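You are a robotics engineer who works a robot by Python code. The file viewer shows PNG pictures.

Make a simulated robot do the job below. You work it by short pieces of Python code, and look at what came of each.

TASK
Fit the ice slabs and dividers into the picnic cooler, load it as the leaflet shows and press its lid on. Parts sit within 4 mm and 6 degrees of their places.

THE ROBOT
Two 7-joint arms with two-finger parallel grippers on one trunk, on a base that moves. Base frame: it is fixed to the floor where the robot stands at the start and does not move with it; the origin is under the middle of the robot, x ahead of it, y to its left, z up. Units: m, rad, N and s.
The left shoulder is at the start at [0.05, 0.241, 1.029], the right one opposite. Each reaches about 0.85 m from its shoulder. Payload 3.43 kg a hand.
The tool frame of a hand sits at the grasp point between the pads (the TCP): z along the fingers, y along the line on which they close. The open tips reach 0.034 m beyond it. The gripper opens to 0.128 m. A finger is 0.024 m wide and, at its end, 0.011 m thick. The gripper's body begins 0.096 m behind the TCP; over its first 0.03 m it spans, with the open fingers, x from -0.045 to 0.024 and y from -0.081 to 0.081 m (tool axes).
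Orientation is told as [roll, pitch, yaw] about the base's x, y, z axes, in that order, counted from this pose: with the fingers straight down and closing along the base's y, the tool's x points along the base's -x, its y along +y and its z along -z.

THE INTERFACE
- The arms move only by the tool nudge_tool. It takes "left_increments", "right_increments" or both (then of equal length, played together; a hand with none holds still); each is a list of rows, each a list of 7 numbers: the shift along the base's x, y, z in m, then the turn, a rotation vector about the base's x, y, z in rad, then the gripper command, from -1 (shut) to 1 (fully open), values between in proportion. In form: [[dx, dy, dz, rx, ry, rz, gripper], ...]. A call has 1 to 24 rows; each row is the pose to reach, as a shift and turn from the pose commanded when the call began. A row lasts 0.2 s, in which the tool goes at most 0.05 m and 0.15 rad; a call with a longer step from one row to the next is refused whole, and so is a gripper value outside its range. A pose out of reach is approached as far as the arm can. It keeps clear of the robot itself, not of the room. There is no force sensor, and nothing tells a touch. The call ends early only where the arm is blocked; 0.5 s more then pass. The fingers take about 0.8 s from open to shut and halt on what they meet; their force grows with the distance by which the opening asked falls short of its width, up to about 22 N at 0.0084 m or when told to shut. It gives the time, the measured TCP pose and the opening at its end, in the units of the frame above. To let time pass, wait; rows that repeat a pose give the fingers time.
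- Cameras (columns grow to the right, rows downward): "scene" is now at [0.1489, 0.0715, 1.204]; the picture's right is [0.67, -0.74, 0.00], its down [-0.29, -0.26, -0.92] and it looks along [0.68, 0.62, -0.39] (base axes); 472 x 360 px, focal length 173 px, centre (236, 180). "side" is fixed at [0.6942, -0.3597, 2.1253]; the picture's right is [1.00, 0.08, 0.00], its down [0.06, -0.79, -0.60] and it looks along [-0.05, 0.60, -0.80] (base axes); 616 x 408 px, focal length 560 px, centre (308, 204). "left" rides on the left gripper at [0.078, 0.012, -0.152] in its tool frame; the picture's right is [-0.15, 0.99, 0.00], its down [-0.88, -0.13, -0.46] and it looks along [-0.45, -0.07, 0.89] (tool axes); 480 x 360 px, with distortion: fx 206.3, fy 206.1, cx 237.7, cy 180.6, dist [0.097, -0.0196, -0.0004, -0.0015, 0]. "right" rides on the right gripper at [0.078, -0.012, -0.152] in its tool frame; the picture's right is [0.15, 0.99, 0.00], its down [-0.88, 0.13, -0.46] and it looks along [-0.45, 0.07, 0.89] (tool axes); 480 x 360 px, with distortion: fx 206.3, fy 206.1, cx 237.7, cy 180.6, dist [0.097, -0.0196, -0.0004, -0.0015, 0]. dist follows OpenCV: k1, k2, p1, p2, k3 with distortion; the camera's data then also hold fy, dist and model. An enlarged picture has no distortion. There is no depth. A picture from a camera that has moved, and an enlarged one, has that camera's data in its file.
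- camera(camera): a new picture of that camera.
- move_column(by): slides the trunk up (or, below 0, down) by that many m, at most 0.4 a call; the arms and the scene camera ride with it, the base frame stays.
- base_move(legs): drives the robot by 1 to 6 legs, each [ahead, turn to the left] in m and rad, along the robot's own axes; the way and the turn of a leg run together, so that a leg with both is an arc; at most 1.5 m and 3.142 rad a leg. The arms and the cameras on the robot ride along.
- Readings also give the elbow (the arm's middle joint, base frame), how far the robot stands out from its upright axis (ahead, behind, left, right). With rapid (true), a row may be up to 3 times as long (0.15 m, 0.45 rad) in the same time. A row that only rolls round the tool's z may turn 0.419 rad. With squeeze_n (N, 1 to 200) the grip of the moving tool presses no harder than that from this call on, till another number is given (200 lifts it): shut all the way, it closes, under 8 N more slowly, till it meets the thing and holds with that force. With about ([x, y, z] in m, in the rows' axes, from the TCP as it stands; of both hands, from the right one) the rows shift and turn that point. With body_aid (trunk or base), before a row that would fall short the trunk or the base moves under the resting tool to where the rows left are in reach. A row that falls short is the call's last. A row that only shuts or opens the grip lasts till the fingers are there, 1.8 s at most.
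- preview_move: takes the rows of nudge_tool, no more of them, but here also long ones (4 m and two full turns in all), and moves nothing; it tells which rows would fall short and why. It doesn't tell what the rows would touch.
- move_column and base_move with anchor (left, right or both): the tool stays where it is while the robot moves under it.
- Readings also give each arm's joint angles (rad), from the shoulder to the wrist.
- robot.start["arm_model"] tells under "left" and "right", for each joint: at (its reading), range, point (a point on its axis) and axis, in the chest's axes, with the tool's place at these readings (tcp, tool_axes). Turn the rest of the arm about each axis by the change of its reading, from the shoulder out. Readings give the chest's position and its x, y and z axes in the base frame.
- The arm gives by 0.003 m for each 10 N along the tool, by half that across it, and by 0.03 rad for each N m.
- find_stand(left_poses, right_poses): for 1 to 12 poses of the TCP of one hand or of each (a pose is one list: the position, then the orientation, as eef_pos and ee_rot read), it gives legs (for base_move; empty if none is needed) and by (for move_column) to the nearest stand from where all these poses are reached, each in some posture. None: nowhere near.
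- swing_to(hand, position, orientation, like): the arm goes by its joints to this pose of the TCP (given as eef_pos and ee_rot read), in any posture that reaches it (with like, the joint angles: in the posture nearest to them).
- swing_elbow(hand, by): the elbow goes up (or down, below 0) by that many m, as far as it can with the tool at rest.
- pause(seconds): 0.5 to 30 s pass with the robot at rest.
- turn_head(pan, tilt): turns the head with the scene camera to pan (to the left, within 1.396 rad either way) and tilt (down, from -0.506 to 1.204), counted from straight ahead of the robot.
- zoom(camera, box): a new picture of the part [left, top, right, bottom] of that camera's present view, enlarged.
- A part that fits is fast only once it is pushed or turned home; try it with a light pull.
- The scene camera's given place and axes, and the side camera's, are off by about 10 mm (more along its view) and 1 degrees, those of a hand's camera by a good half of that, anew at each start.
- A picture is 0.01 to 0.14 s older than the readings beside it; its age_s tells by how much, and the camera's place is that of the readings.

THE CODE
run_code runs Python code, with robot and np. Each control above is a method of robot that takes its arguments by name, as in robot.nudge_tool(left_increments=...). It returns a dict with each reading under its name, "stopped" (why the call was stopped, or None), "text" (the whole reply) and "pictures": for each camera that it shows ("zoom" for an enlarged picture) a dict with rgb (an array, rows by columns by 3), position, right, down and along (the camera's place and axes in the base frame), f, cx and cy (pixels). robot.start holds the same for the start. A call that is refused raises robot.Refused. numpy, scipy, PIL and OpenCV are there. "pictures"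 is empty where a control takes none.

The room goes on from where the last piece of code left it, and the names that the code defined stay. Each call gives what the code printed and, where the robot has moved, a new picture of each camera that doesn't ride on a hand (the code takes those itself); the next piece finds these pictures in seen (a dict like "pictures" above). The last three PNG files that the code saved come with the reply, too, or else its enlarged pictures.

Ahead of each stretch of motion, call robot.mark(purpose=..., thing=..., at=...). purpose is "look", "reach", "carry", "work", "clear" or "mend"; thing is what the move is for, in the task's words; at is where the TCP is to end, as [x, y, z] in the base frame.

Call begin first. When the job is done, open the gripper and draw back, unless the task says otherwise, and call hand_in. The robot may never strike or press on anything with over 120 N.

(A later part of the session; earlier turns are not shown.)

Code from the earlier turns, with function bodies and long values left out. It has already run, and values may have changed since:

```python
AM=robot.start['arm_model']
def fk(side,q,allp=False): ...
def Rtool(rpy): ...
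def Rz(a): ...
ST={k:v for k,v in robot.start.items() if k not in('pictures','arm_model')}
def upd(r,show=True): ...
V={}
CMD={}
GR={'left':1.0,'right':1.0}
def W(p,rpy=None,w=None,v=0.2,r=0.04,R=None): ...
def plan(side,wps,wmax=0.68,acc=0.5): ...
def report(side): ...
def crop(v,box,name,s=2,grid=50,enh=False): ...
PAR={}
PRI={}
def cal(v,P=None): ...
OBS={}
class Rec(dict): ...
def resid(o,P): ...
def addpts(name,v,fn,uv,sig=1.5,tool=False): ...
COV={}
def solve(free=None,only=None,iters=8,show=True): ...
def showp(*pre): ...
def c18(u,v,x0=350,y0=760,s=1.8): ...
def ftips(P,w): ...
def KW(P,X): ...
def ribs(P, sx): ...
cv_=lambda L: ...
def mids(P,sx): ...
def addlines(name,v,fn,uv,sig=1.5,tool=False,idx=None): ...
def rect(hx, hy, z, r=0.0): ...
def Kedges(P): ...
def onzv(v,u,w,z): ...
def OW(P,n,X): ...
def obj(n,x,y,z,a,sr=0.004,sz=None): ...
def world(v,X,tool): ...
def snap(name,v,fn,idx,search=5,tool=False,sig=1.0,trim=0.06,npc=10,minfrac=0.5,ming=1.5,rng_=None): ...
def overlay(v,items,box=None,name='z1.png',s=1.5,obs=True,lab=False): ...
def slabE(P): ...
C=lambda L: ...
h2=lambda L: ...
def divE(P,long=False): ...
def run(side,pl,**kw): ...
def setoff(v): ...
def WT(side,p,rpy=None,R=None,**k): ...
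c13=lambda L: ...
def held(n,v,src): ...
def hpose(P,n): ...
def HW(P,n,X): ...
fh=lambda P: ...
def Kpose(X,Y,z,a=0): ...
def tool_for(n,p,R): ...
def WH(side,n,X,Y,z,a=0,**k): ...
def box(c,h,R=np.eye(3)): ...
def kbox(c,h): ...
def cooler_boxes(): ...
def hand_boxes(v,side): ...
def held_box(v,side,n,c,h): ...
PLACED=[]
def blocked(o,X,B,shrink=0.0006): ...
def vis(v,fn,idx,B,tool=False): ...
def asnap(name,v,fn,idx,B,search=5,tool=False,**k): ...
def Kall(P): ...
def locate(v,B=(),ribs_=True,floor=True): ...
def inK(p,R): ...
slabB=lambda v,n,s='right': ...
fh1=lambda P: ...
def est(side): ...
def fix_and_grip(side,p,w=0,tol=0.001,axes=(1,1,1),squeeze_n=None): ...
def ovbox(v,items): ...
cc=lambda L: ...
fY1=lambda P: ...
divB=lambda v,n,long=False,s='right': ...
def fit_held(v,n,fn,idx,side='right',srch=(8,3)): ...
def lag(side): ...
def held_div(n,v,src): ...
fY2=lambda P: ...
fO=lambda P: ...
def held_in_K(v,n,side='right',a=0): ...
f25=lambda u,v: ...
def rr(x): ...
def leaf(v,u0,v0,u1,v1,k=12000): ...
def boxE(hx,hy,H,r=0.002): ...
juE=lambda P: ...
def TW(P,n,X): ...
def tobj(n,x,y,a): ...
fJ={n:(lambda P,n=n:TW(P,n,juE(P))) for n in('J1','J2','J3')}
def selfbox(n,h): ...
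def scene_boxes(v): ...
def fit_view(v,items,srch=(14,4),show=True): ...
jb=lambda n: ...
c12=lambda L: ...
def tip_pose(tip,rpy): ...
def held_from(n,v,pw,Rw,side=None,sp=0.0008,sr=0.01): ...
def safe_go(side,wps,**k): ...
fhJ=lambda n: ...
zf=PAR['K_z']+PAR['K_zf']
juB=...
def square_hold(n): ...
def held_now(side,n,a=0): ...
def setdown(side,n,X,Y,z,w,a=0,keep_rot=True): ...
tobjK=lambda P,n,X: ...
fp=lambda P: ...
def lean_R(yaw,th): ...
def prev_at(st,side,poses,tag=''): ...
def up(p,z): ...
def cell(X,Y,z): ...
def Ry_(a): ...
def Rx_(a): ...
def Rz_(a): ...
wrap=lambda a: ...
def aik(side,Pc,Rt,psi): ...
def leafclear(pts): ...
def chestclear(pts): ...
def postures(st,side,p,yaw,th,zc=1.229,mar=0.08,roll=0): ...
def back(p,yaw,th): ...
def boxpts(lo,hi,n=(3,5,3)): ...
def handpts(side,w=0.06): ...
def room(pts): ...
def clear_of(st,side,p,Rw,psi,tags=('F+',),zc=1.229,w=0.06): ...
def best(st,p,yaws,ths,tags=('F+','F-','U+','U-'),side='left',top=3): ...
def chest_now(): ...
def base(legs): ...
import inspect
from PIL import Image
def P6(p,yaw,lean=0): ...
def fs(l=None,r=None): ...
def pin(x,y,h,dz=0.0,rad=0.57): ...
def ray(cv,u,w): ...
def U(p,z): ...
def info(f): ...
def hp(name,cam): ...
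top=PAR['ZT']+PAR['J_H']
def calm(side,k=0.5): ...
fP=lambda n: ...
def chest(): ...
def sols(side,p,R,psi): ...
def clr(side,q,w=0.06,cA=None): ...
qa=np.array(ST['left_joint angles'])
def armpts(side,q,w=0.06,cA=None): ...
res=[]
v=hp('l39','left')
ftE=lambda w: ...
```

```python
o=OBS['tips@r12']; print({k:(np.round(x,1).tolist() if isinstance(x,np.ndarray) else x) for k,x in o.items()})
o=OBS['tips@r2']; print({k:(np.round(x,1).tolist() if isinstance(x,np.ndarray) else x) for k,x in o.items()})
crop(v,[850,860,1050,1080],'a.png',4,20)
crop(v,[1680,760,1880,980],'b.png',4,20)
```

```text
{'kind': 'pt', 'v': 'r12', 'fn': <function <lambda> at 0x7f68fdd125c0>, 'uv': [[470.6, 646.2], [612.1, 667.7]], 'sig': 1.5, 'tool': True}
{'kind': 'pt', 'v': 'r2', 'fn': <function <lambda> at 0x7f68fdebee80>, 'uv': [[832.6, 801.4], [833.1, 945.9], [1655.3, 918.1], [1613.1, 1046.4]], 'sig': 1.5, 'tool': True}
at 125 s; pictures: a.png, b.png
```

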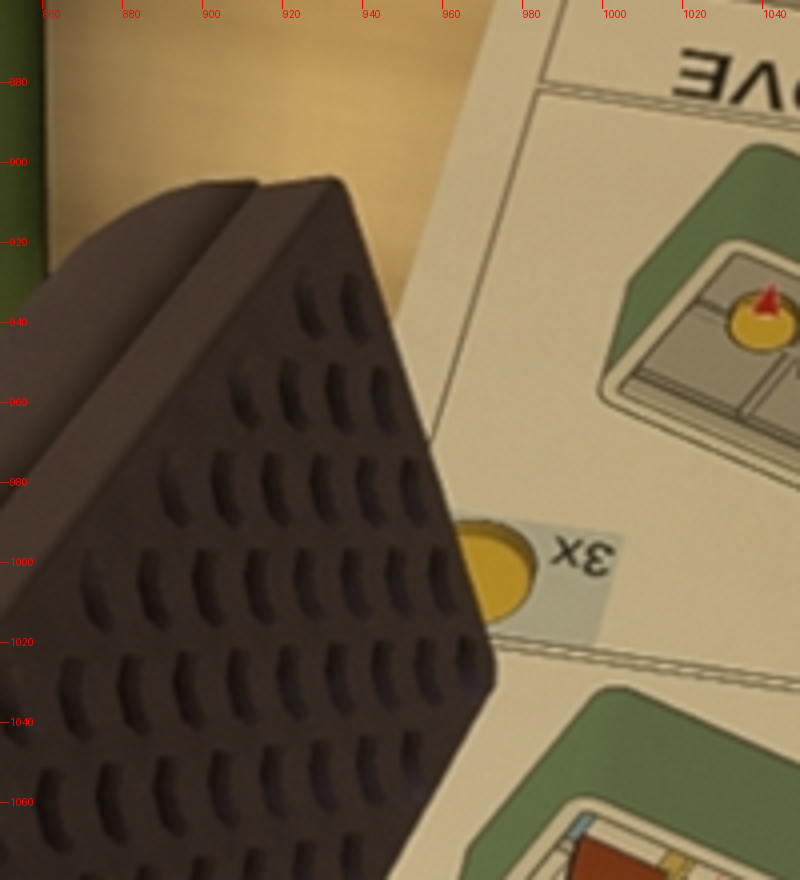

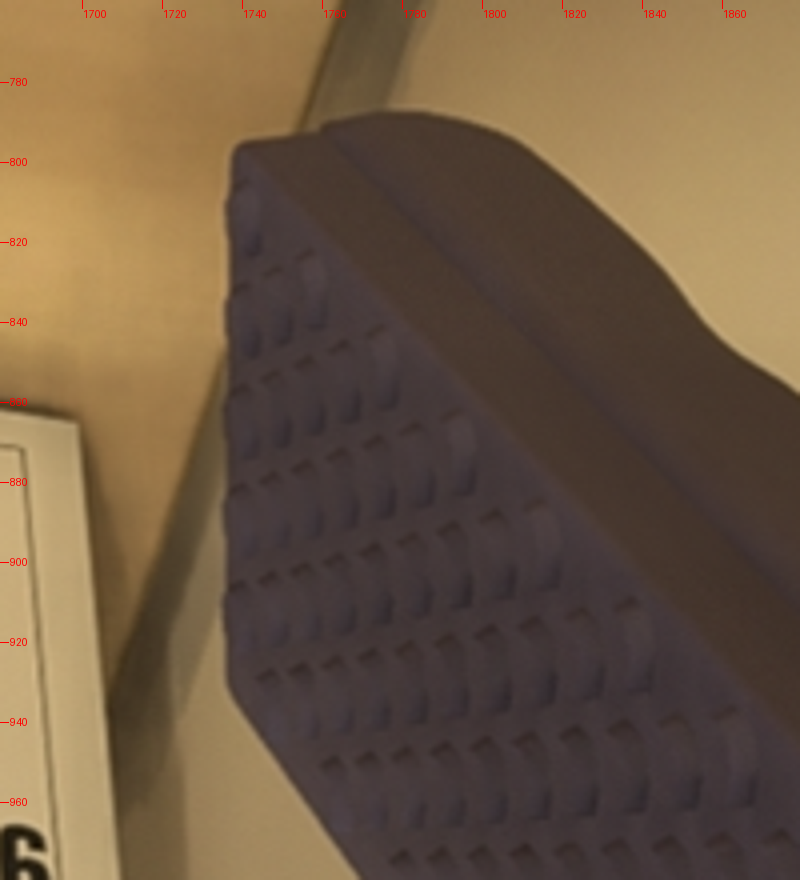

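```python
addpts('tips@l39',v,lambda P:ftips(P,0.1281),[[935.2,903.6],[974,1029],[1737.8,795.8],[1736.5,930.5]],tool=True)
CL=['c_left%d'%i for i in range(6)]
def VV(*vs): return ['v_%s_%d'%(v,i) for v in vs for i in range(6)]
lv=lambda:[k for k in OBS if OBS[k]['v'][0]=='l']
locate(v)
asnap('J3e@l39',v,fJ['J3'],range(12),[],8)
solve(free=CL+VV('l0','l1','l39')+['J3_x','J3_y','J3_a'],only=lv()+['J3e@s1','J3e@r25'],show=False)
locate(v); asnap('J3e@l39',v,fJ['J3'],range(12),[],4)
solve(free=CL+VV('l0','l1','l39')+['J3_x','J3_y','J3_a'],only=lv()+['J3e@s1','J3e@r25'],show=False)
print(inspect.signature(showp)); print({k:(round(PAR[k]*1e3,1)) for k in CL+VV('l39')+['J3_x','J3_y','J3_a']})
for k in lv():
    if 'l39' in k or 'J3' in k: print(k,np.round(resid(OBS[k],PAR),1).tolist())
```

```text
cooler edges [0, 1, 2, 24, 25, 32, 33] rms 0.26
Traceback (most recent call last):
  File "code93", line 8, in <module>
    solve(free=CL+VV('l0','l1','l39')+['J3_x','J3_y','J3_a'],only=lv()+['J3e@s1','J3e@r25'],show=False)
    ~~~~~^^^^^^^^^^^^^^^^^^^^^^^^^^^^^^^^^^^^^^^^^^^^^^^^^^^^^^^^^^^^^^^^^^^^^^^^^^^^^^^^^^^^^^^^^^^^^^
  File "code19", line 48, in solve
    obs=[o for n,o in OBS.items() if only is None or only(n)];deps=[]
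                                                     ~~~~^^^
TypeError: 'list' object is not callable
at 125 s; pictures: none, as the robot has not moved
```

```python
def sv(free,only,show=False):
    fs_,os_=set(free),set(only); return solve(free=lambda k:k in fs_,only=lambda n:n in os_,show=show)
sv(CL+VV('l0','l1','l39')+['J3_x','J3_y','J3_a'],lv()+['J3e@s1','J3e@r25'])
locate(v); asnap('J3e@l39',v,fJ['J3'],range(12),[],4)
sv(CL+VV('l0','l1','l39')+['J3_x','J3_y','J3_a'],lv()+['J3e@s1','J3e@r25'])
print({k:(round(float(PAR[k])*1e3,1),round(float(COV[k])*1e3,1) if k in COV else None) for k in CL+VV('l39')+['J3_x','J3_y','J3_a']})
for k in lv():
    if 'l39' in k or 'J3' in k: print(k,np.round(resid(OBS[k],PAR),1).tolist())
```

```text
cooler edges [0, 1, 2, 3, 24, 25, 32, 33] rms 0.3
{'c_left0': (-0.5, 0.3), 'c_left1': (0.6, 0.3), 'c_left2': (-2.4, 0.3), 'c_left3': (-12.2, 1.4), 'c_left4': (-0.8, 1.3), 'c_left5': (-5.5, 1.0), 'v_l39_0': (0.0, 0.6), 'v_l39_1': (0.6, 0.6), 'v_l39_2': (1.3, 0.5), 'v_l39_3': (0.6, 1.2), 'v_l39_4': (0.1, 1.2), 'v_l39_5': (1.8, 1.0), 'J3_x': (515.7, 0.1), 'J3_y': (983.1, 0.2), 'J3_a': (-1377.1, 5.3)}
J3e@l1 [1.0, 1.0, -1.0, -1.0, 1.2, 1.1, -0.1, 0.5, -1.4, -0.8, -0.7, -0.4, 0.1, -0.1, 0.4, 0.3, 0.0, 0.5]
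tips@l39 [0.4, -0.6, 0.8, -0.4, -0.5, -0.2, -0.4, 1.3]
K@l39 [-0.8, -0.5, -0.2, 0.3, 0.1, 0.1, -0.6, -0.6, -0.2, 0.2, 0.2, 0.0, -0.1, 0.1, -0.0, -0.1]
J3e@l39 [0.9, 1.2, -1.5, -1.5, 0.5, 0.6, 0.1, 0.1, 0.2, -0.1, -1.7, 0.3, 0.7, 0.7, 1.5, 1.5, -0.7, -0.5]
at 125 s; pictures: none, as the robot has not moved
```

```python
jx,jy,ja=PAR['J3_x'],PAR['J3_y'],PAR['J3_a']+np.pi
robot.mark(purpose='reach',thing='juice',at=[jx,jy,top+0.023])
qb=[s for s in sols('left',[0.48,0.90,1.08],Rtool([0,0,ja]),np.radians(105)) if s[0]=='F+'][0][1]
r=robot.swing_to(hand='left',position=[0.48,0.90,1.08],orientation=[0,0,float(ja)],like=[float(t) for t in qb])
upd(r); print(r['text']); print(qb.round(2))
CMD['left']=[np.array([0.48,0.90,1.08]),Rtool([0,0,ja])]; report('left'); print(GR)
```

```text
clock: 128.6
left_eef_pos: [0.4802, 0.8991, 1.081]
left_ee_rot: [0.0, 0.001, 1.766]
left_width: 0.1281
left_joint angles: [1.21, 1.306, -0.867, 2.068, -1.482, 1.925, -0.899]
left_elbow: [0.2218, 1.0092, 1.2112]
right_eef_pos: [0.6595, 0.2695, 1.0601]
right_ee_rot: [0.005, -0.002, -0.033]
right_width: 0.0547
right_joint angles: [1.819, 1.203, -1.63, 2.129, -1.403, 1.667, -1.908]
right_elbow: [0.5356, -0.001, 1.2661]
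trunk travel left (down, up): [-0.402, -0.001]
robot x, y, heading: [0.2247, 0.4571, 0.269]
stands out: [0.446, 0.28, 0.605, 0.586]
chest position: [0.2244, 0.4545, 1.233]
chest axes: [[0.9641, 0.2655, 0.0], [-0.2655, 0.9641, 0.0], [0.0, 0.0, 1.0]]
head pan, tilt: [-0.401, 0.852]
clock: 128.6
left_eef_pos: [0.4802, 0.8991, 1.081]
left_ee_rot: [0.0, 0.001, 1.766]
left_width: 0.1281
left_joint angles: [1.21, 1.306, -0.867, 2.068, -1.482, 1.925, -0.899]
left_elbow: [0.2218, 1.0092, 1.2112]
right_eef_pos: [0.6595, 0.2695, 1.0601]
right_ee_rot: [0.005, -0.002, -0.033]
right_width: 0.0547
right_joint angles: [1.819, 1.203, -1.63, 2.129, -1.403, 1.667, -1.908]
right_elbow: [0.5356, -0.001, 1.2661]
trunk travel left (down, up): [-0.402, -0.001]
robot x, y, heading: [0.2247, 0.4571, 0.269]
stands out: [0.446, 0.28, 0.605, 0.586]
chest position: [0.2244, 0.4545, 1.233]
chest axes: [[0.9641, 0.2655, 0.0], [-0.2655, 0.9641, 0.0], [0.0, 0.0, 1.0]]
head pan, tilt: [-0.401, 0.852]
[ 1.27  1.31 -0.92  2.06 -1.47  1.92 -0.9 ]
left t 128.6 cmd [0.48 0.9  1.08] [0.    0.    1.765] | err mm [ 0.2 -0.9  1. ] fk [-0.2 -1.   1.3] mrad [-1.  -0.2  1.5] | w 0.1281 
   q [1.21, 1.306, -0.867, 2.068, -1.482, 1.925, -0.899] elbow [0.2218, 1.0092, 1.2112] chest [0.2244, 0.4545, 1.233]
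{'left': 1.0, 'right': -0.140625}
at 129 s; pictures: scene, side
```

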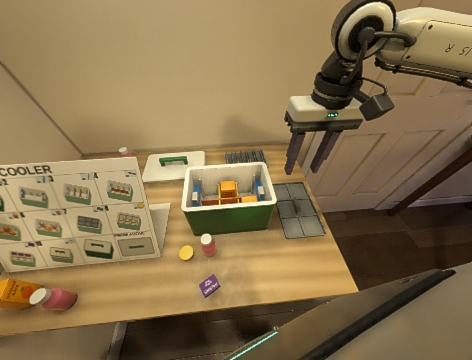

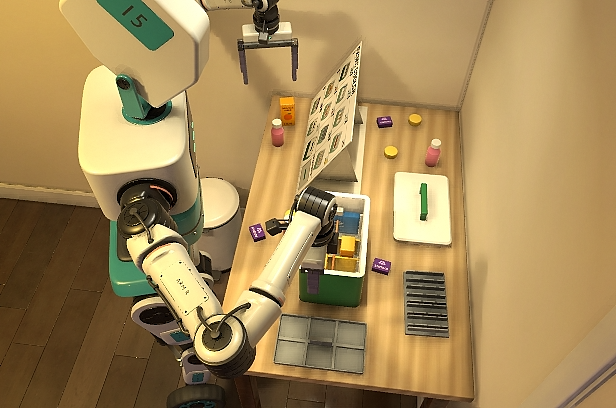

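```python
hp('l40','left')
safe_go('left',[WT('left',[jx-0.003,jy-0.008,0.985],[0,0,ja],w=0.062,v=0.2,r=0.04),WT('left',[jx,jy,top+0.034+0.012],[0,0,ja],w=0.062,v=0.12)])
v=hp('l41','left')
fit_view('l40',[('J3',fJ['J3'],range(12),[])])
fit_view(v,[('J3',fJ['J3'],range(12),[])])
setoff(v)
overlay(v,[(fJ['J3'],),(ftE(ST['left_width']),True)],[600,0,2100,1300],'a.png',0.7)
```

```text
left t 130.4 cmd [0.5157 0.9831 0.9407] [0.    0.    1.765] | err mm [ 0.4 -0.8  1. ] fk [ 1.1 -1.2  1.8] mrad [-1.  -0.2 -0.5] | w 0.0618 
   q [0.951, 1.29, -1.002, 1.752, -1.733, 1.567, -1.23] elbow [0.217, 1.0051, 1.18] chest [0.2244, 0.4545, 1.233]
J3 (array([ 0,  1,  2,  3,  4,  5,  6,  8, 10, 11]), array([ 1.8,  1.8, -0.1, -0.1, -0.7, -0.8, -0.2, -0.4, -2.1, -2.1,  0.9,  0.6,  0.4, -0.1,  0.2,  0.4, -1.4, -1.7,  0.4, -0.3]))
J3 (array([ 0,  1,  2,  3,  5, 10, 11]), array([-0.4,  1.4,  0.6,  0.5,  0.3,  1.6, -1.7, -1.6, -0.3, -0.3,  0.3, -0.1, -0.3, -0.7]))
true-cmd mm [0.2 0.6 1.1] mrad [-1.2 -0.3 -0.3]
at 130 s; pictures: scene, side, a.png
```

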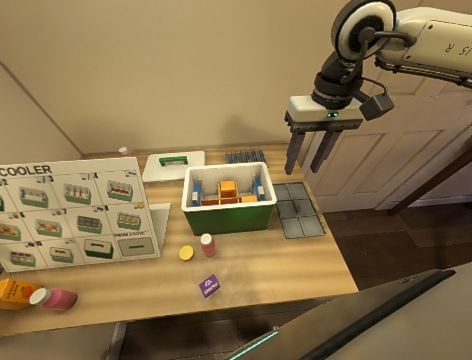

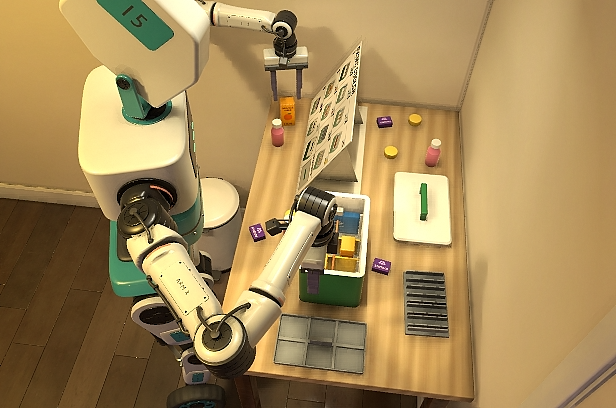

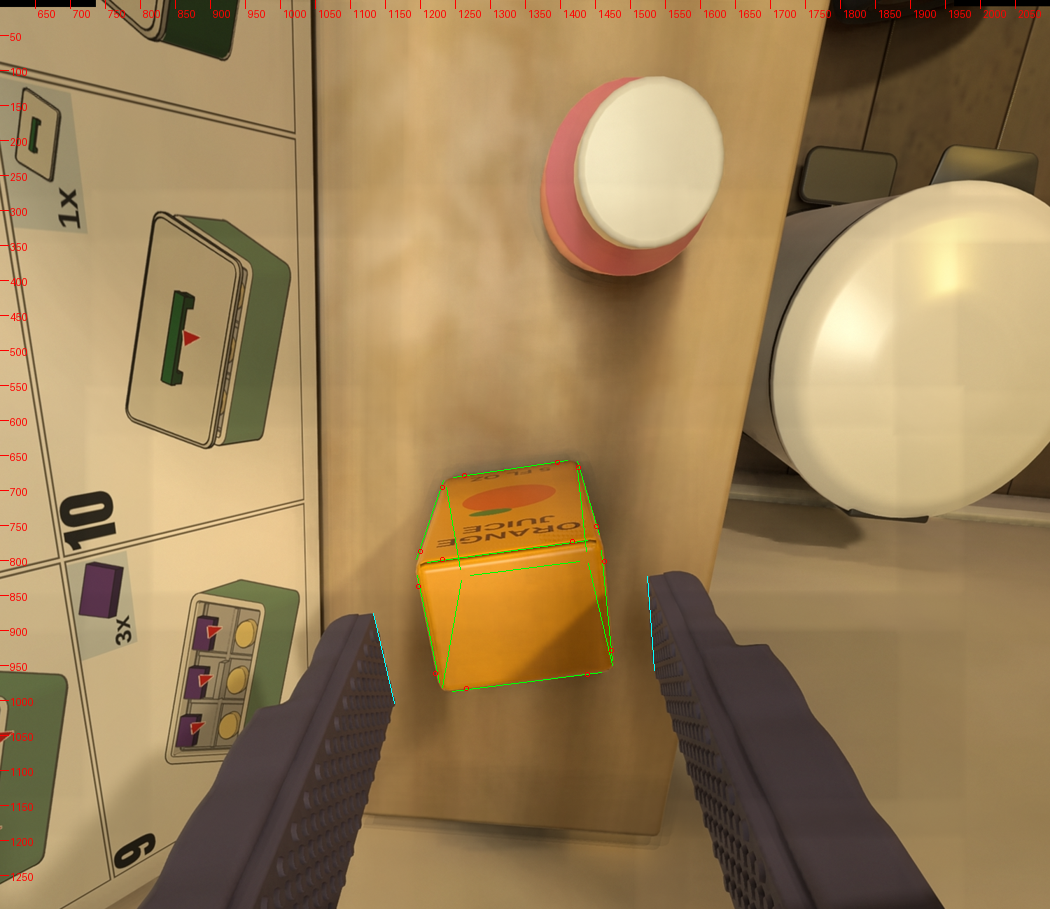

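```python
calm('left')
pg=[jx,jy,top+0.034-0.0115]
safe_go('left',[WT('left',pg,[0,0,ja],w=0.062,v=0.08)])
fix_and_grip('left',pg,0,tol=0.0015,squeeze_n=15)
v=hp('l42','left')
fit_view(v,[('J3',fJ['J3'],range(12),[])])
held_from('hJ3',v,np.array([jx,jy,PAR['ZT']]),Rz(ja)); square_hold('hJ3')
print(hpose(PAR,'hJ3'))
overlay(v,[(fJ['J3'],),(fhJ('hJ3'),True)],[900,500,1900,1300],'a.png',0.6)
def psi_now(side):
    q=np.array(ST[side+'_joint angles']); p,R=fk(side,q)[:2]
    b=min(((np.abs(s[1][:6]-q[:6]).sum(),ps,s[0]) for ps in range(-130,131,2) for s in aik(side,p,R,np.radians(ps))),key=lambda t:t[0]); return b
def pathcheck(side,wps,psis,tag='F+',w=0.06,held=None):
    pl=plan(side,wps); rg=np.array(AM[side]['range'])
    for ps in psis:
        cs=[];ms=[]
        for row in pl:
            ss=[s for s in sols(side,row[0],row[1],np.radians(ps)) if s[0]==tag]
            if not ss: cs=None;break
            q=ss[0][1]; cs.append(clr(side,q,w)); ms.append(min((q-rg[:,0])[:6].min(),(rg[:,1]-q)[:6].min()))
        if cs is None: print(ps,'no solution'); continue
        print('psi',ps,{k:min(c[k] for c in cs) for k in ('arm_leaf','arm_wall','hand_leaf','hand_wall')},'joint margin',round(min(ms),2))
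    if held is not None:
        pts=np.vstack([HW(PAR,held[0],held[1])@row[1].T+row[0] for row in pl]); l,w_=room(pts); print('held: leaf',l.min().round(3),'wall',w_.min().round(3))
    print('rows',len(pl))
print(psi_now('left'))
X,Y=-0.0325,0.0595
wp=[WT('left',[jx,jy-0.01,1.075],[0,0,ja+0.15],v=0.2,r=0.04),WT('left',[0.56,0.70,1.095],[0,0,2.6],v=0.24,r=0.10),WH('left','hJ3',X,Y,0.969,a=np.pi,v=0.2)]
pathcheck('left',wp,[60,80,100],held=('hJ3',juE(PAR).reshape(-1,3)))
```

```text
left t 131.6 cmd [0.5158 0.982  0.9168] [ 0.    -0.001  1.765] | err mm [-0.9  0.2  2.6] fk [-0.8 -0.7  3.2] mrad [-1.2 -0.3  1.2] | w 0.0618 
   q [0.909, 1.285, -1.021, 1.745, -1.758, 1.511, -1.229] elbow [0.2154, 1.0085, 1.1782] chest [0.2244, 0.4545, 1.233]
left over mm [ 0.7  1.3 -2.4]
left t 133.9 cmd [0.5165 0.9833 0.9144] [ 0.    -0.001  1.765] | err mm [-0.   0.5  2.5] fk [-0.8 -1.3  2. ] mrad [-1.2 -0.3  1.2] | w 0.0456 
   q [0.906, 1.279, -1.025, 1.735, -1.761, 1.506, -1.234] elbow [0.2178, 1.0049, 1.1739] chest [0.2244, 0.4545, 1.233]
J3 (array([ 0,  1,  4,  5, 10, 11]), array([-0.9,  0.7,  0.6,  0.3,  0.9, -0.8, -0.4, -0.5,  0.4,  0. ,  0. , -0.1]))
(array([0.0004, 0.    , 0.1172]), array([[-1.    , -0.    ,  0.0006],
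       [-0.    ,  1.    ,  0.    ],
       [-0.0006,  0.    , -1.    ]]))
(np.float64(0.007453383563958638), 94, 'F+')
psi 60 {'arm_leaf': 0.181, 'arm_wall': 0.055, 'hand_leaf': 0.077, 'hand_wall': 0.058} joint margin -0.28
psi 80 {'arm_leaf': 0.181, 'arm_wall': 0.045, 'hand_leaf': 0.077, 'hand_wall': 0.058} joint margin 0.24
psi 100 {'arm_leaf': 0.181, 'arm_wall': 0.045, 'hand_leaf': 0.077, 'hand_wall': 0.058} joint margin 0.15
held: leaf 0.04 wall 0.106
rows 18
at 134 s; pictures: scene, side, a.png
```

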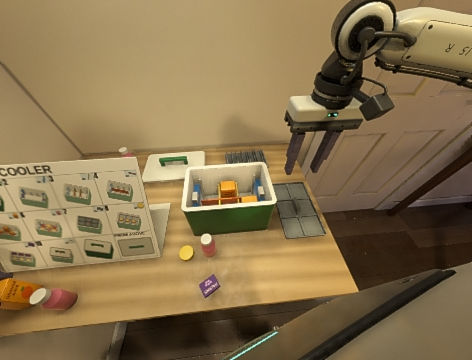

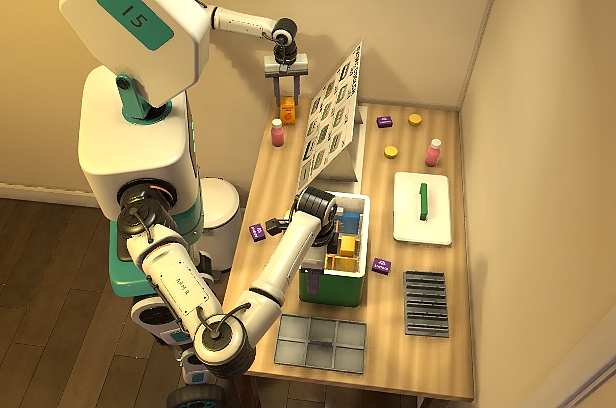

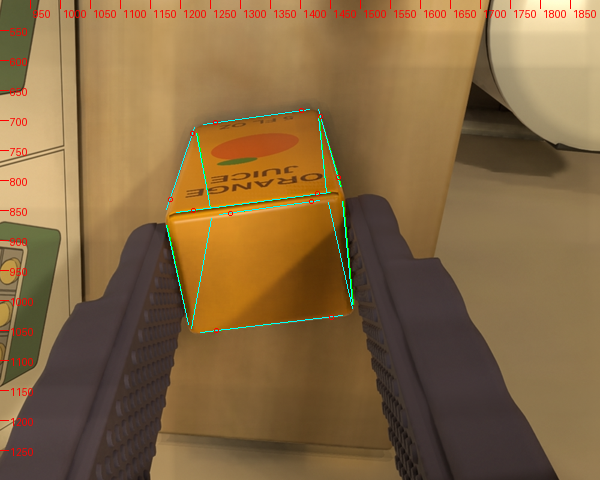

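```python
pt=tool_for('hJ3',*Kpose(X,Y,zf,np.pi))[0]
robot.mark(purpose='carry',thing='juice',at=[float(t) for t in pt])
calm('left',0)
wp=[WT('left',[jx,jy-0.01,1.075],[0,0,ja+0.15],v=0.2,r=0.04),WT('left',[0.56,0.70,1.095],[0,0,2.6],v=0.24,r=0.10),WH('left','hJ3',X,Y,0.970,a=np.pi,v=0.2)]
safe_go('left',wp)
v=hp('l43','left')
fit_held(v,'hJ3',fhJ('hJ3'),range(12),'left')
locate(v,juB(v,'hJ3','left')); setoff(v); held_in_K(v,'hJ3','left',np.pi)
overlay(v,[(Kall,),(fhJ('hJ3'),True)],[600,200,2703,1400],'a.png',0.6)
```

```text
left t 138.1 cmd [0.6694 0.5089 1.089 ] [-0.001  0.     3.105] | err mm [1.2 1.8 1.1] fk [1.2 2.  2.7] mrad [-4.3 -2.6 -5.3] | w 0.0456 
   q [1.747, -0.005, -1.482, 1.307, -1.422, 1.698, 1.021] elbow [0.5075, 0.7603, 1.2857] chest [0.2245, 0.455, 1.2301]
hJ3 edges [0, 1, 2, 4, 5, 6, 7, 8, 9] [-0.5 -0.4  0.6  0.6 -0.4 -0.4 -0.4 -0.  -0.5  0.9  2.4 -0.7  0.5 -1.2  0.2 -0.   0.   0.4]
hJ3_x=0.5±0.2, hJ3_y=0.2±0.1, hJ3_z=116.8±0.4, hJ3_rx=-1.0±1.2, hJ3_ry=-2.0±1.6, hJ3_a=0.2±1.8
cooler edges [0, 1, 2, 3, 4, 5, 12, 13, 14, 16, 17, 18, 19, 24, 25, 26, 28, 29, 30, 32, 33, 34, 35] rms 1.11
true-cmd mm [1.4 1.8 1.3] mrad [-5.  -0.2 -3.7]
hJ3 in cooler mm [-31.2  59.3 973.6] mrad [-2.8  2.  -3.2]
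at 138 s; pictures: scene, side, a.png
```

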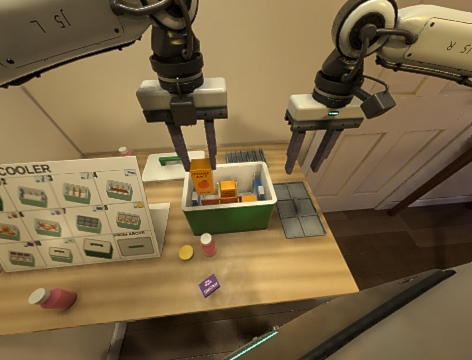

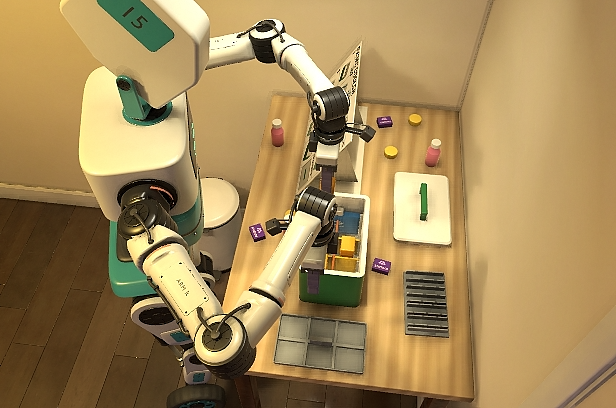

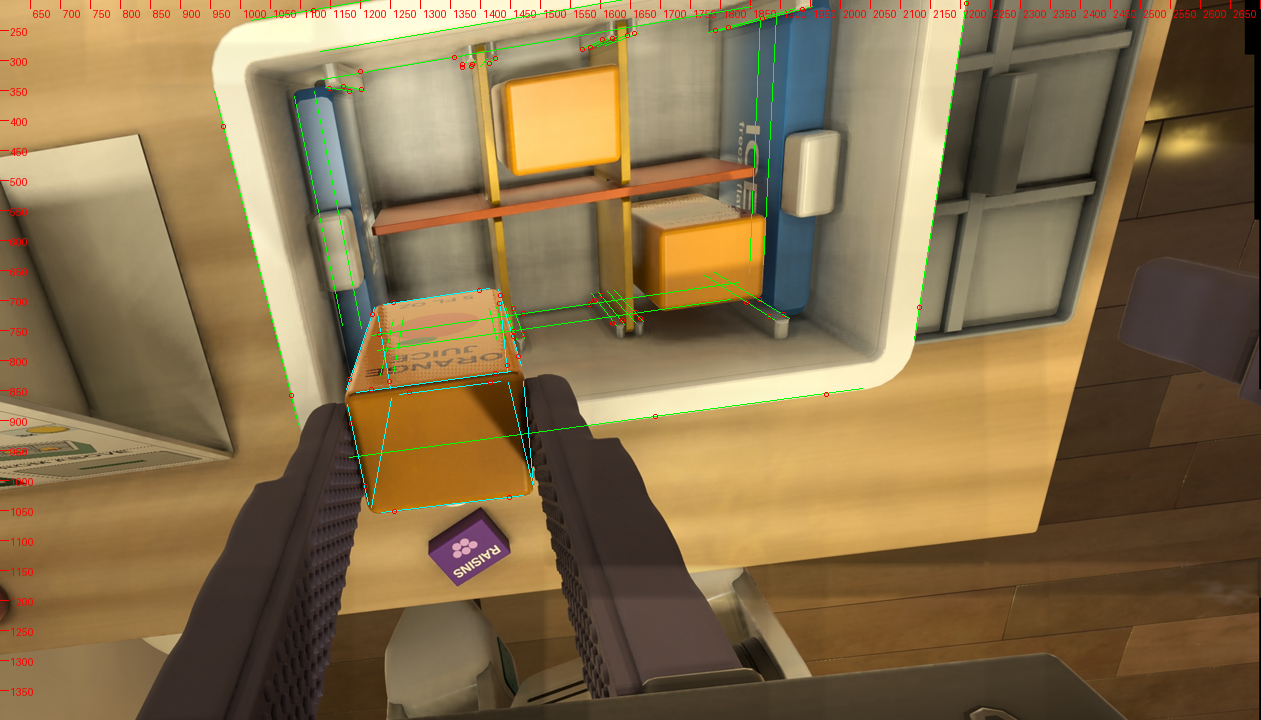

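```python
calm('left')
safe_go('left',[WH('left','hJ3',X,Y,0.93,a=np.pi,v=0.12),WH('left','hJ3',X,Y,zf+0.002,a=np.pi,v=0.12)])
v=hp('l44','left')
fit_held(v,'hJ3',fhJ('hJ3'),range(12),'left')
locate(v,juB(v,'hJ3','left')); setoff(v); held_in_K(v,'hJ3','left',np.pi)
overlay(v,[(Kall,),(fhJ('hJ3'),True),(fP('pJ1'),),(fP('pJ2'),)],[400,0,2703,1400],'a.png',0.55)
```

```text
left t 140.1 cmd [0.6685 0.5098 0.9316] [-0.004  0.002  3.108] | err mm [-0.7  1.4  3.1] fk [-2.4  1.   3.9] mrad [1.  0.2 1.5] | w 0.0456 
   q [1.503, 0.005, -1.674, 1.363, -1.62, 1.459, 1.063] elbow [0.5103, 0.767, 1.2082] chest [0.2245, 0.4551, 1.2301]
hJ3 edges [0, 1, 2, 4, 5, 8, 9] [-0.4 -0.4  0.5  0.5  1.5  1.1 -0.4 -0.5  1.3  0.4  0.1 -1.2  0.1  0.3]
hJ3_x=0.5±0.1, hJ3_y=0.2±0.1, hJ3_z=116.5±0.3, hJ3_rx=-0.7±1.1, hJ3_ry=-2.7±1.1, hJ3_a=0.2±1.6
cooler edges [3, 4, 5, 12, 13, 14, 16, 17, 22, 24, 25, 26, 28, 29, 30, 32, 33, 34, 35] rms 0.65
true-cmd mm [-1.9  1.6  2.7] mrad [0.3 2.2 1.4]
hJ3 in cooler mm [-35.5  60.8 817.8] mrad [4.9 3.3 5. ]
at 140 s; pictures: scene, side, a.png
```

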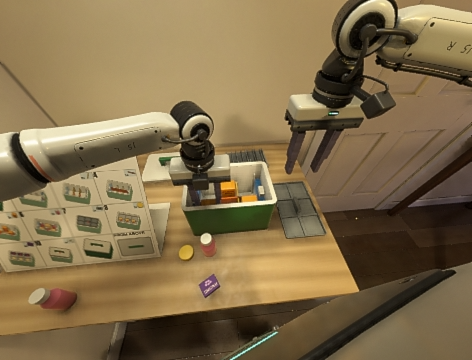

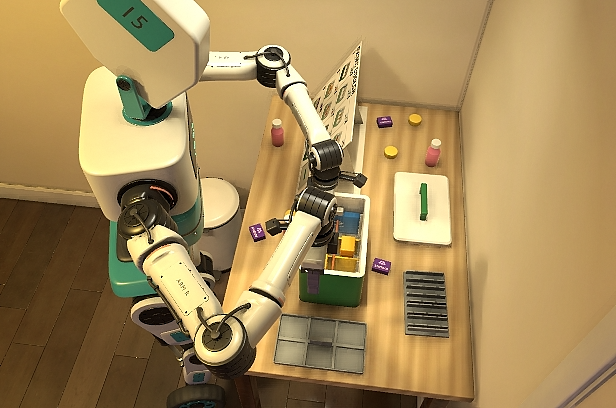

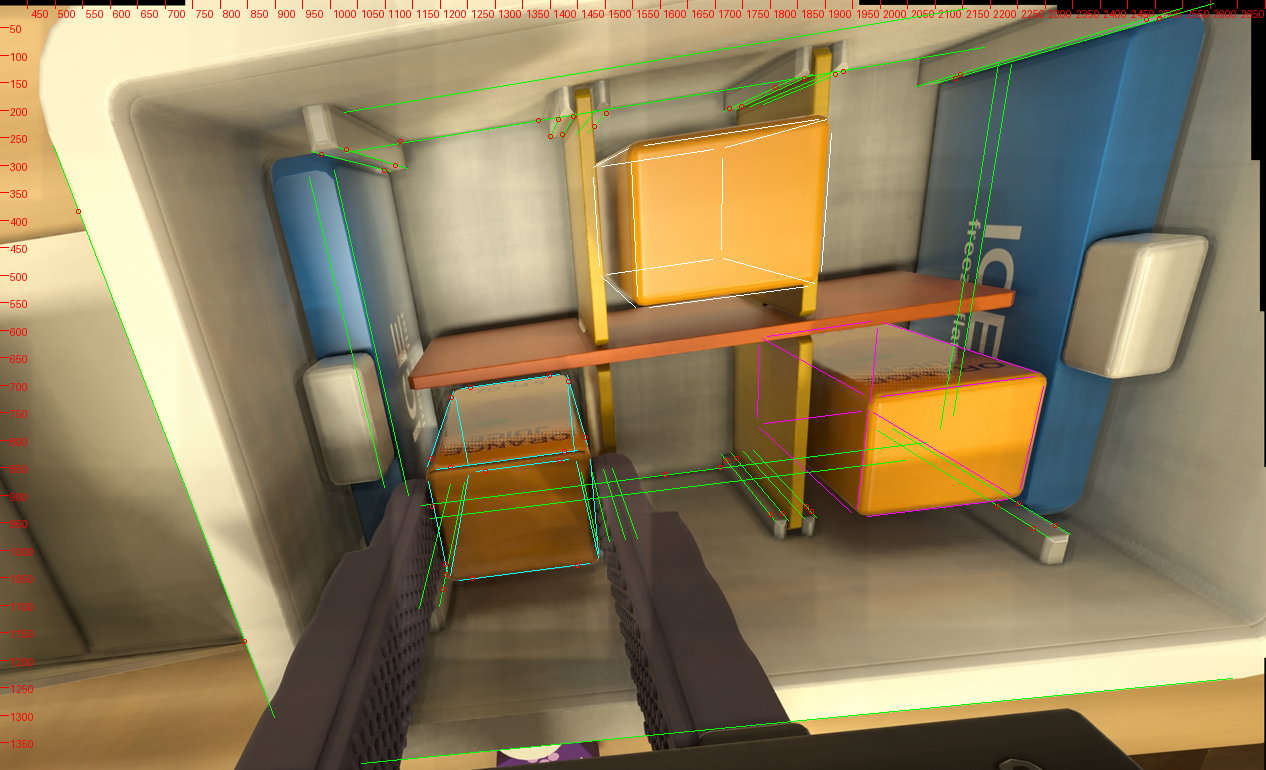

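```python
setdown('left','hJ3',X,Y,zf-0.0003,0.055,a=np.pi)
held_now('left','hJ3',np.pi)
v=hp('l45','left'); locate(v,juB(v,'hJ3','left'))
tobj('pJ3',X,Y,0)
for n in ('pJ3','pJ1','pJ2'):
    for srch in (12,4):
        asnap(n+'@'+v,v,fP(n),range(4),hand_boxes(v,'left'),srch); sv([n+'_x',n+'_y',n+'_a'],[n+'@'+v])
    print(n,[round(PAR[n+k]*1e3,1) for k in ('_x','_y','_a')],np.round(resid(OBS[n+'@'+v],PAR),1))
overlay(v,[(fP('pJ3'),),(fP('pJ1'),),(fP('pJ2'),)],[800,100,2400,1200],'a.png',0.6)
```

```text
left t 141.2 cmd [0.6714 0.5084 0.9268] [-0.004  0.002  3.108] | err mm [0.4 1.  2.8] fk [-1.3  0.7  3.2] mrad [3.  1.2 1.5] | w 0.0547 
   q [1.494, -0.012, -1.681, 1.33, -1.625, 1.454, 1.049] elbow [0.5102, 0.7614, 1.201] chest [0.2242, 0.455, 1.2301]
by readings mm [-30.8  59.2 813.3] mrad [7.7 2.4 5.2]
cooler edges [3, 5, 12, 13, 14, 16, 17, 20, 22, 23, 24, 25, 26, 28, 29, 30, 32, 33, 34, 35] rms 1.03
pJ3 [np.float64(-32.4), np.float64(59.5), np.float64(3.2)] [-0.2 -0.1  0.3 -0.   0.6  2.4 -0.8 -3.1]
pJ1 [np.float64(-31.7), np.float64(-59.8), np.float64(6.3)] [-2.4 -1.3  0.9  1.1  1.9  2.7 -2.  -2.2]
pJ2 [np.float64(34.1), np.float64(0.8), np.float64(-8.4)] [-3.6 -2.6  0.9  1.   1.1  1.1 -1.1 -1.4]
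at 141 s; pictures: scene, side, a.png
```

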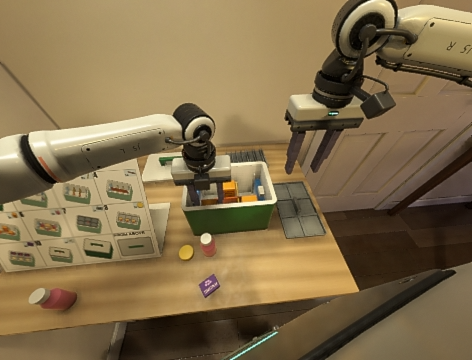

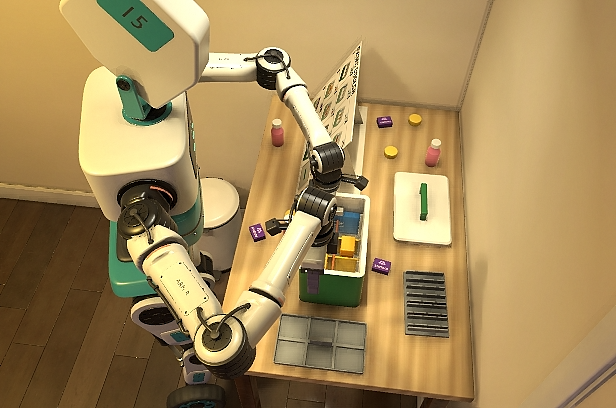

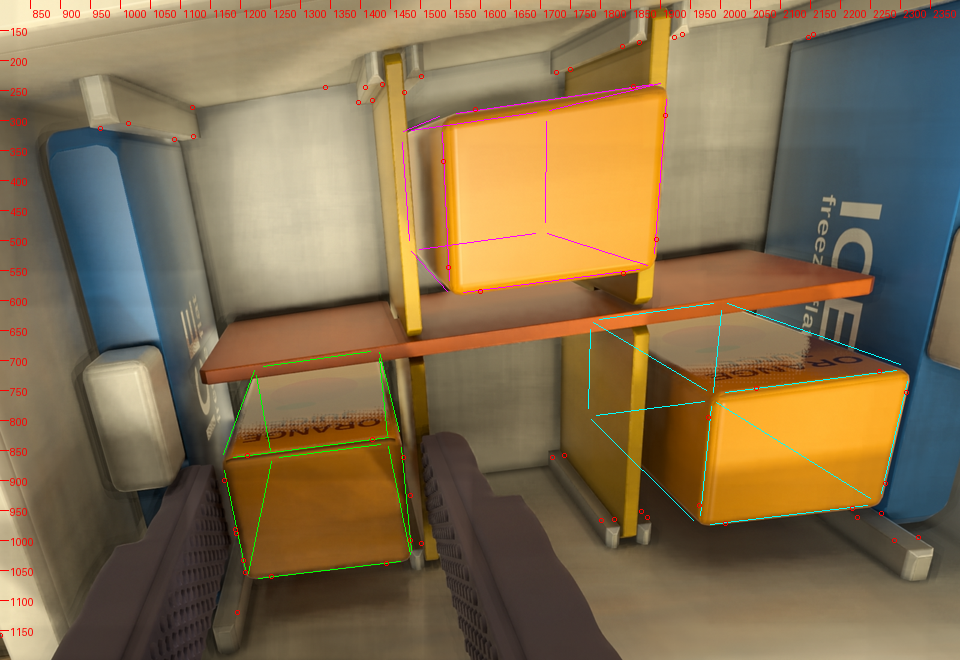

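```python
PLACED.append(lambda: kbox([-0.0324,0.0595,zf-PAR['K_z']+0.047],[0.0178,0.0226,0.047]))
from scipy.spatial import ConvexHull
from scipy.ndimage import map_coordinates, gaussian_filter1d
from scipy.optimize import least_squares
from PIL import ImageDraw
import cv2
TH=np.linspace(0,2*np.pi,120,endpoint=False)
def pjc(c,Xw):
    d=np.atleast_2d(Xw)-c['position']; z=d@c['along']
    return np.stack([c['cx']+c['f']*(d@c['right'])/z,c['cy']+c['f']*(d@c['down'])/z],1)
def camof(v):
    c=cal(v); return {k:np.array(c[k]) for k in ('position','right','down','along','f','cx','cy')}
def revp(prof):
    prof=np.array(prof); return np.stack([np.outer(prof[:,0],np.cos(TH)),np.outer(prof[:,0],np.sin(TH)),np.outer(prof[:,1],np.ones_like(TH))],-1).reshape(-1,3)
def rounded(r,z0,z1,e0,e1):
    a=np.radians([0,22,45,68,90])
    return [(r-e0+e0*np.sin(t),z0+e0-e0*np.cos(t)) for t in a]+[(r-e1+e1*np.cos(t),z1-e1+e1*np.sin(t)) for t in a]
SH=dict(Bc=0.0135,BH=0.093,Bh=0.013,Br=0.020,Bs=0.062,Cr=0.0195,CH=0.017,Ce=0.003)
def bottle(S): return [revp(rounded(S['Bc'],S['BH']-S['Bh'],S['BH'],0.0012,0.0012)),revp(rounded(S['Br'],0,S['Bs'],0.002,0.001))]
def cheese(S): return [revp(rounded(S['Cr'],0,S['CH'],S['Ce'],S['Ce']))]
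def sil(v,parts,p,R,B=(),srch=8,ns=36,use=None,ming=1.5):
    """edge samples on the outlines of convex parts (first part hides the later ones)"""
    c=camof(v); img=V[v]['rgb']; out=[]; hulls=[]
    for k,Xo in enumerate(parts):
        Xw=Xo@R.T+p; uv=pjc(c,Xw); hv=ConvexHull(uv).vertices; poly=uv[hv]
        seg=np.roll(poly,-1,0)-poly; Ls=np.linalg.norm(seg,axis=1); cs=np.r_[0,np.cumsum(Ls)]
        for s_ in (np.arange(ns)+0.5)/ns*cs[-1]:
            if use is not None and k not in use: break
            i=np.searchsorted(cs,s_)-1; t=(s_-cs[i])/Ls[i]; a,b=hv[i],hv[(i+1)%len(hv)]
            Q=Xw[a]*(1-t)+Xw[b]*t; q=pjc(c,Q)[0]; tg=seg[i]/Ls[i]; n=np.array([tg[1],-tg[0]])
            if any(cv2.pointPolygonTest(h.astype(np.float32),(float(q[0]),float(q[1])),True)>-srch-2 for h in hulls): continue
            if not(srch+4<q[0]<img.shape[1]-srch-4 and srch+4<q[1]<img.shape[0]-srch-4): continue
            if len(B) and blocked(c['position'],Q[None],B)[0]: continue
            d=np.arange(-srch-2,srch+2.01,0.5); G=q+d[:,None,None]*n+np.arange(-1,2)[None,:,None]*tg
            pr=np.stack([map_coordinates(img[...,ch],[G[...,1],G[...,0]],order=1,output=np.float32).mean(1) for ch in range(3)],1)
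            if pr.sum(1).min()<6: continue
            g=np.linalg.norm(gaussian_filter1d(pr,2.0,axis=0,order=1),axis=1)*2; g2=g*np.exp(-0.5*(d/(srch*1.2))**2); g2[:4]=0; g2[-4:]=0; j=g2.argmax()
            if g[j]<ming: continue
            out.append((k,a,b,t,q+d[j]*n,n))
        hulls.append(poly)
    return c,out
def fit_rev(views,shape,pose,x0,sfree=(),B=None,srchs=(14,6,3),use=None,sig=None,pr=True):
    """pose(v,x)->(p,R); x0 free numbers; sfree: shape numbers freed too"""
    x=np.r_[x0,[SH[k] for k in sfree]]; n0=len(x0); xi=x.copy(); sig=np.r_[sig if sig is not None else [0.02]*n0,[0.003]*len(sfree)]
    def S_(x): return {**SH,**dict(zip(sfree,x[n0:]))}
    for srch in srchs:
        D=[(v,)+sil(v,shape(S_(x)),*pose(v,x[:n0]),B(v) if B else (),srch,use=use) for v in views]
        def f(x):
            parts=shape(S_(x)); r=[]
            for v,c,o in D:
                if not o: continue
                p,R=pose(v,x[:n0]); Q=np.array([parts[k][a]*(1-t)+parts[k][b]*t for k,a,b,t,_,_ in o])@R.T+p
                r.append(((pjc(c,Q)-np.array([e[4] for e in o]))*np.array([e[5] for e in o])).sum(1))
            return np.r_[np.concatenate(r),(x-xi)/sig*0.8]
        s_=least_squares(f,x,loss='cauchy',f_scale=1.0,x_scale=1e-3); x=s_.x
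    if pr: print('fit',np.round(x*1e3,1),'n',[len(d[2]) for d in D],'median px',np.round(np.median(np.abs(s_.fun)),2))
    SH.update(S_(x)); return x[:n0]
def show_rev(v,items,name='a.png',pad=60,s=None,box=None):
    c=camof(v); polys=[]
    for parts,p,R in items:
        for Xo in parts:
            uv=pjc(c,Xo@R.T+p); polys.append(uv[ConvexHull(uv).vertices])
    al=np.vstack(polys); box=box or [int(al[:,0].min()-pad),int(al[:,1].min()-pad),int(al[:,0].max()+pad),int(al[:,1].max()+pad)]
    s=s or min(3,600/max(box[2]-box[0],box[3]-box[1]))
    im=Image.fromarray(V[v]['rgb']).crop(box); im=im.resize((int(im.width*s),int(im.height*s)),Image.LANCZOS); dr=ImageDraw.Draw(im)
    for po in polys: q=(po+0.5-box[:2])*s; dr.line([tuple(t) for t in np.vstack([q,q[:1]])],fill=(0,255,255),width=1)
    if name: im.save(name)
    return im
def tile(ims,name='a.png'):
    H=max(i.height for i in ims); o=Image.new('RGB',(sum(i.width for i in ims),H)); x=0
    for i in ims: o.paste(i,(x,0)); x+=i.width
    o.save(name)
ontab=lambda v,x:(np.array([x[0],x[1],PAR['ZT']]),np.eye(3))
b1=fit_rev(['r36','s33','l39'],bottle,ontab,[0.572,0.5235],('Bc','BH','Bh','Br','Bs'))
b2=fit_rev(['l40','l41','s33','l39'],bottle,ontab,[0.493,0.885],('Bc','BH','Bh','Br','Bs'))
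print(SH)
tile([show_rev(v,[(bottle(SH),*ontab(v,b))],None,s=None,pad=25).copy() for v,b in (('r36',b1),('s33',b2),('l40',b2))])
```

```text
fit [573.  523.2  14.2  94.    2.3  19.7  57.6] n [62, 63, 65] median px 0.37
fit [494.6 886.1  14.4  94.1   1.5  19.9  59. ] n [62, 60, 68, 61] median px 0.6
{'Bc': np.float64(0.014350334145235673), 'BH': np.float64(0.09407130488807557), 'Bh': np.float64(0.0015347623634583882), 'Br': np.float64(0.01991511580763359), 'Bs': np.float64(0.05902235591035517), 'Cr': 0.0195, 'CH': 0.017, 'Ce': 0.003}
at 141 s; pictures: a.png
```

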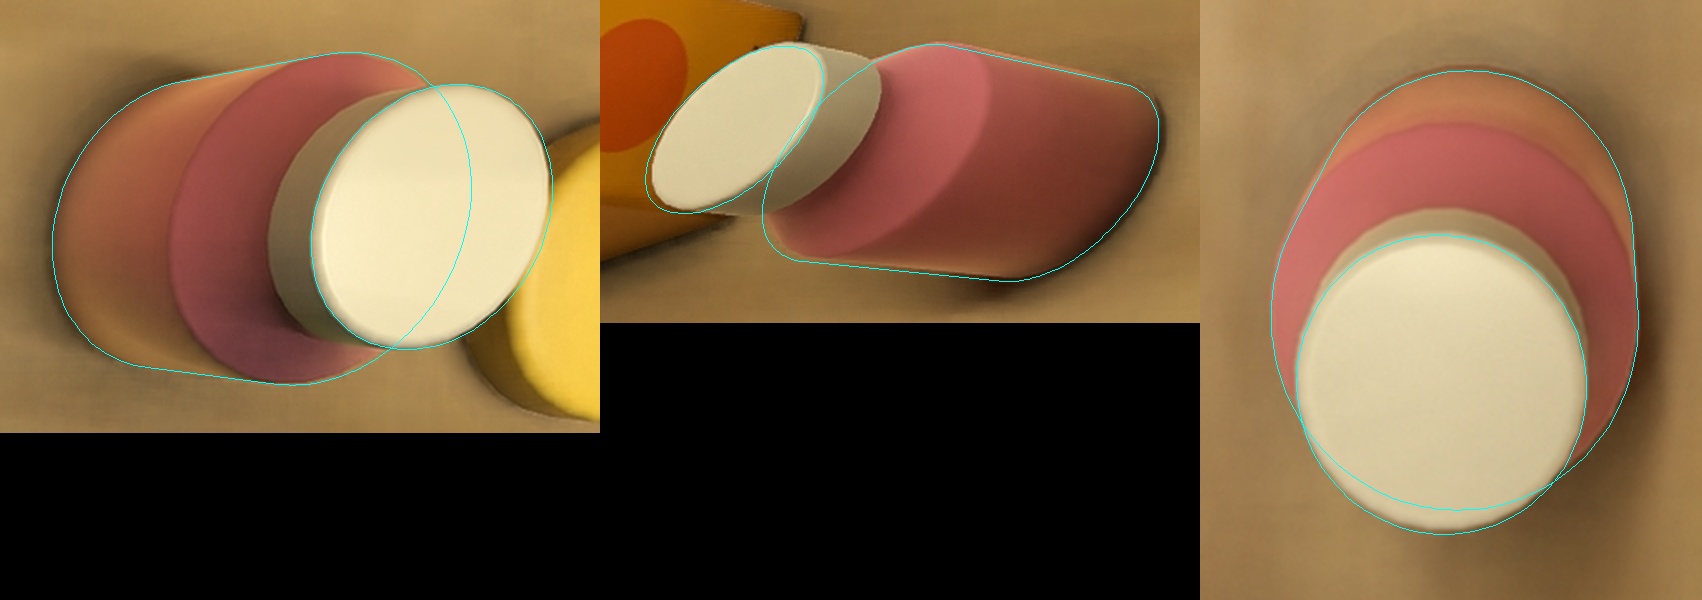

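```python
SH.update(Bh=0.014,BH=0.0945,Bc=0.0143)
b1=fit_rev(['r36','s33','l39'],bottle,ontab,b1,('Bc','BH','Bh','Br','Bs'),srchs=(4,3))
b2=fit_rev(['l40','l41','s33','l39'],bottle,ontab,b2,('Bc','BH','Bh','Br','Bs'),srchs=(4,3))
for vv in ['l40','l41','s33','l39']: fit_rev([vv],bottle,ontab,b2,srchs=(6,3))
print({k:round(float(x),4) for k,x in SH.items()})
tile([show_rev(v,[(bottle(SH),*ontab(v,b))],None,s=1.5,pad=15).copy() for v,b in (('r36',b1),('s33',b2),('l40',b2))])
```

```text
fit [573.  523.2  14.2  93.9  17.1  19.7  57.6] n [62, 62, 63] median px 0.37
fit [494.6 886.1  14.4  93.9  15.9  20.   57.2] n [62, 60, 65, 61] median px 0.64
fit [494.7 885.6] n [62] median px 0.32
fit [494.5 886.2] n [60] median px 0.46
fit [495.4 885.7] n [65] median px 0.2
fit [494.8 886.2] n [61] median px 0.42
{'Bc': 0.0144, 'BH': 0.0939, 'Bh': 0.0159, 'Br': 0.02, 'Bs': 0.0572, 'Cr': 0.0195, 'CH': 0.017, 'Ce': 0.003}
at 141 s; pictures: a.png
```

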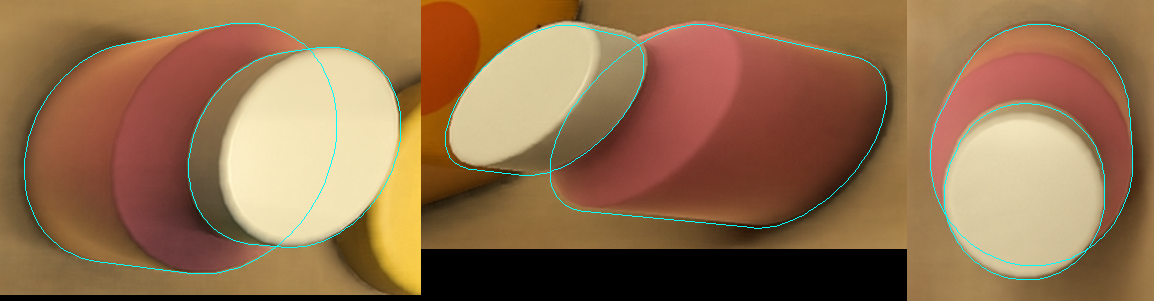

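```python
SH.update(Bh=0.0165,Bc=0.0143,Br=0.0199)
btop=PAR['ZT']+SH['BH']
p=CMD['left'][0].copy()
calm('left',0)
wp=[W([p[0],p[1],1.035],w=0.055,v=0.15,r=0.03),W([0.545,0.62,1.035],[0,0,3.1],w=0.052,v=0.24,r=0.08),WT('left',[b2[0],b2[1]-0.01,0.99],[0,0,3.1],w=0.05,v=0.24,r=0.04),WT('left',[b2[0],b2[1],btop+0.046],[0,0,3.1],w=0.05,v=0.12)]
pathcheck('left',wp,[70,95])
robot.mark(purpose='reach',thing='bottle',at=[b2[0],b2[1],btop+0.02])
safe_go('left',wp)
v=hp('l46','left')
bb=fit_rev([v],bottle,ontab,b2,B=lambda v:hand_boxes(v,'left'))
setoff(v)
show_rev(v,[(bottle(SH),*ontab(v,bb))],pad=250)
```

```text
psi 70 {'arm_leaf': 0.144, 'arm_wall': 0.051, 'hand_leaf': 0.075, 'hand_wall': 0.143} joint margin 0.07
psi 95 {'arm_leaf': 0.13, 'arm_wall': 0.046, 'hand_leaf': 0.075, 'hand_wall': 0.143} joint margin 0.31
rows 16
left t 144.9 cmd [0.4962 0.8854 0.9402] [0.    0.002 3.099] | err mm [ 0.3 -1.3  2. ] fk [ 0.9 -1.   2.4] mrad [ 1.2  1.1 -1.6] | w 0.0505 
   q [1.438, 1.309, -1.6, 2.075, -1.679, 1.447, 0.461] elbow [0.2264, 1.0123, 1.217] chest [0.2253, 0.4551, 1.2307]
fit [495.8 885.3] n [62] median px 0.51
true-cmd mm [ 0.3 -1.3  2. ] mrad [ 1.2  1.1 -1.6]
at 145 s; pictures: scene, side, a.png
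```

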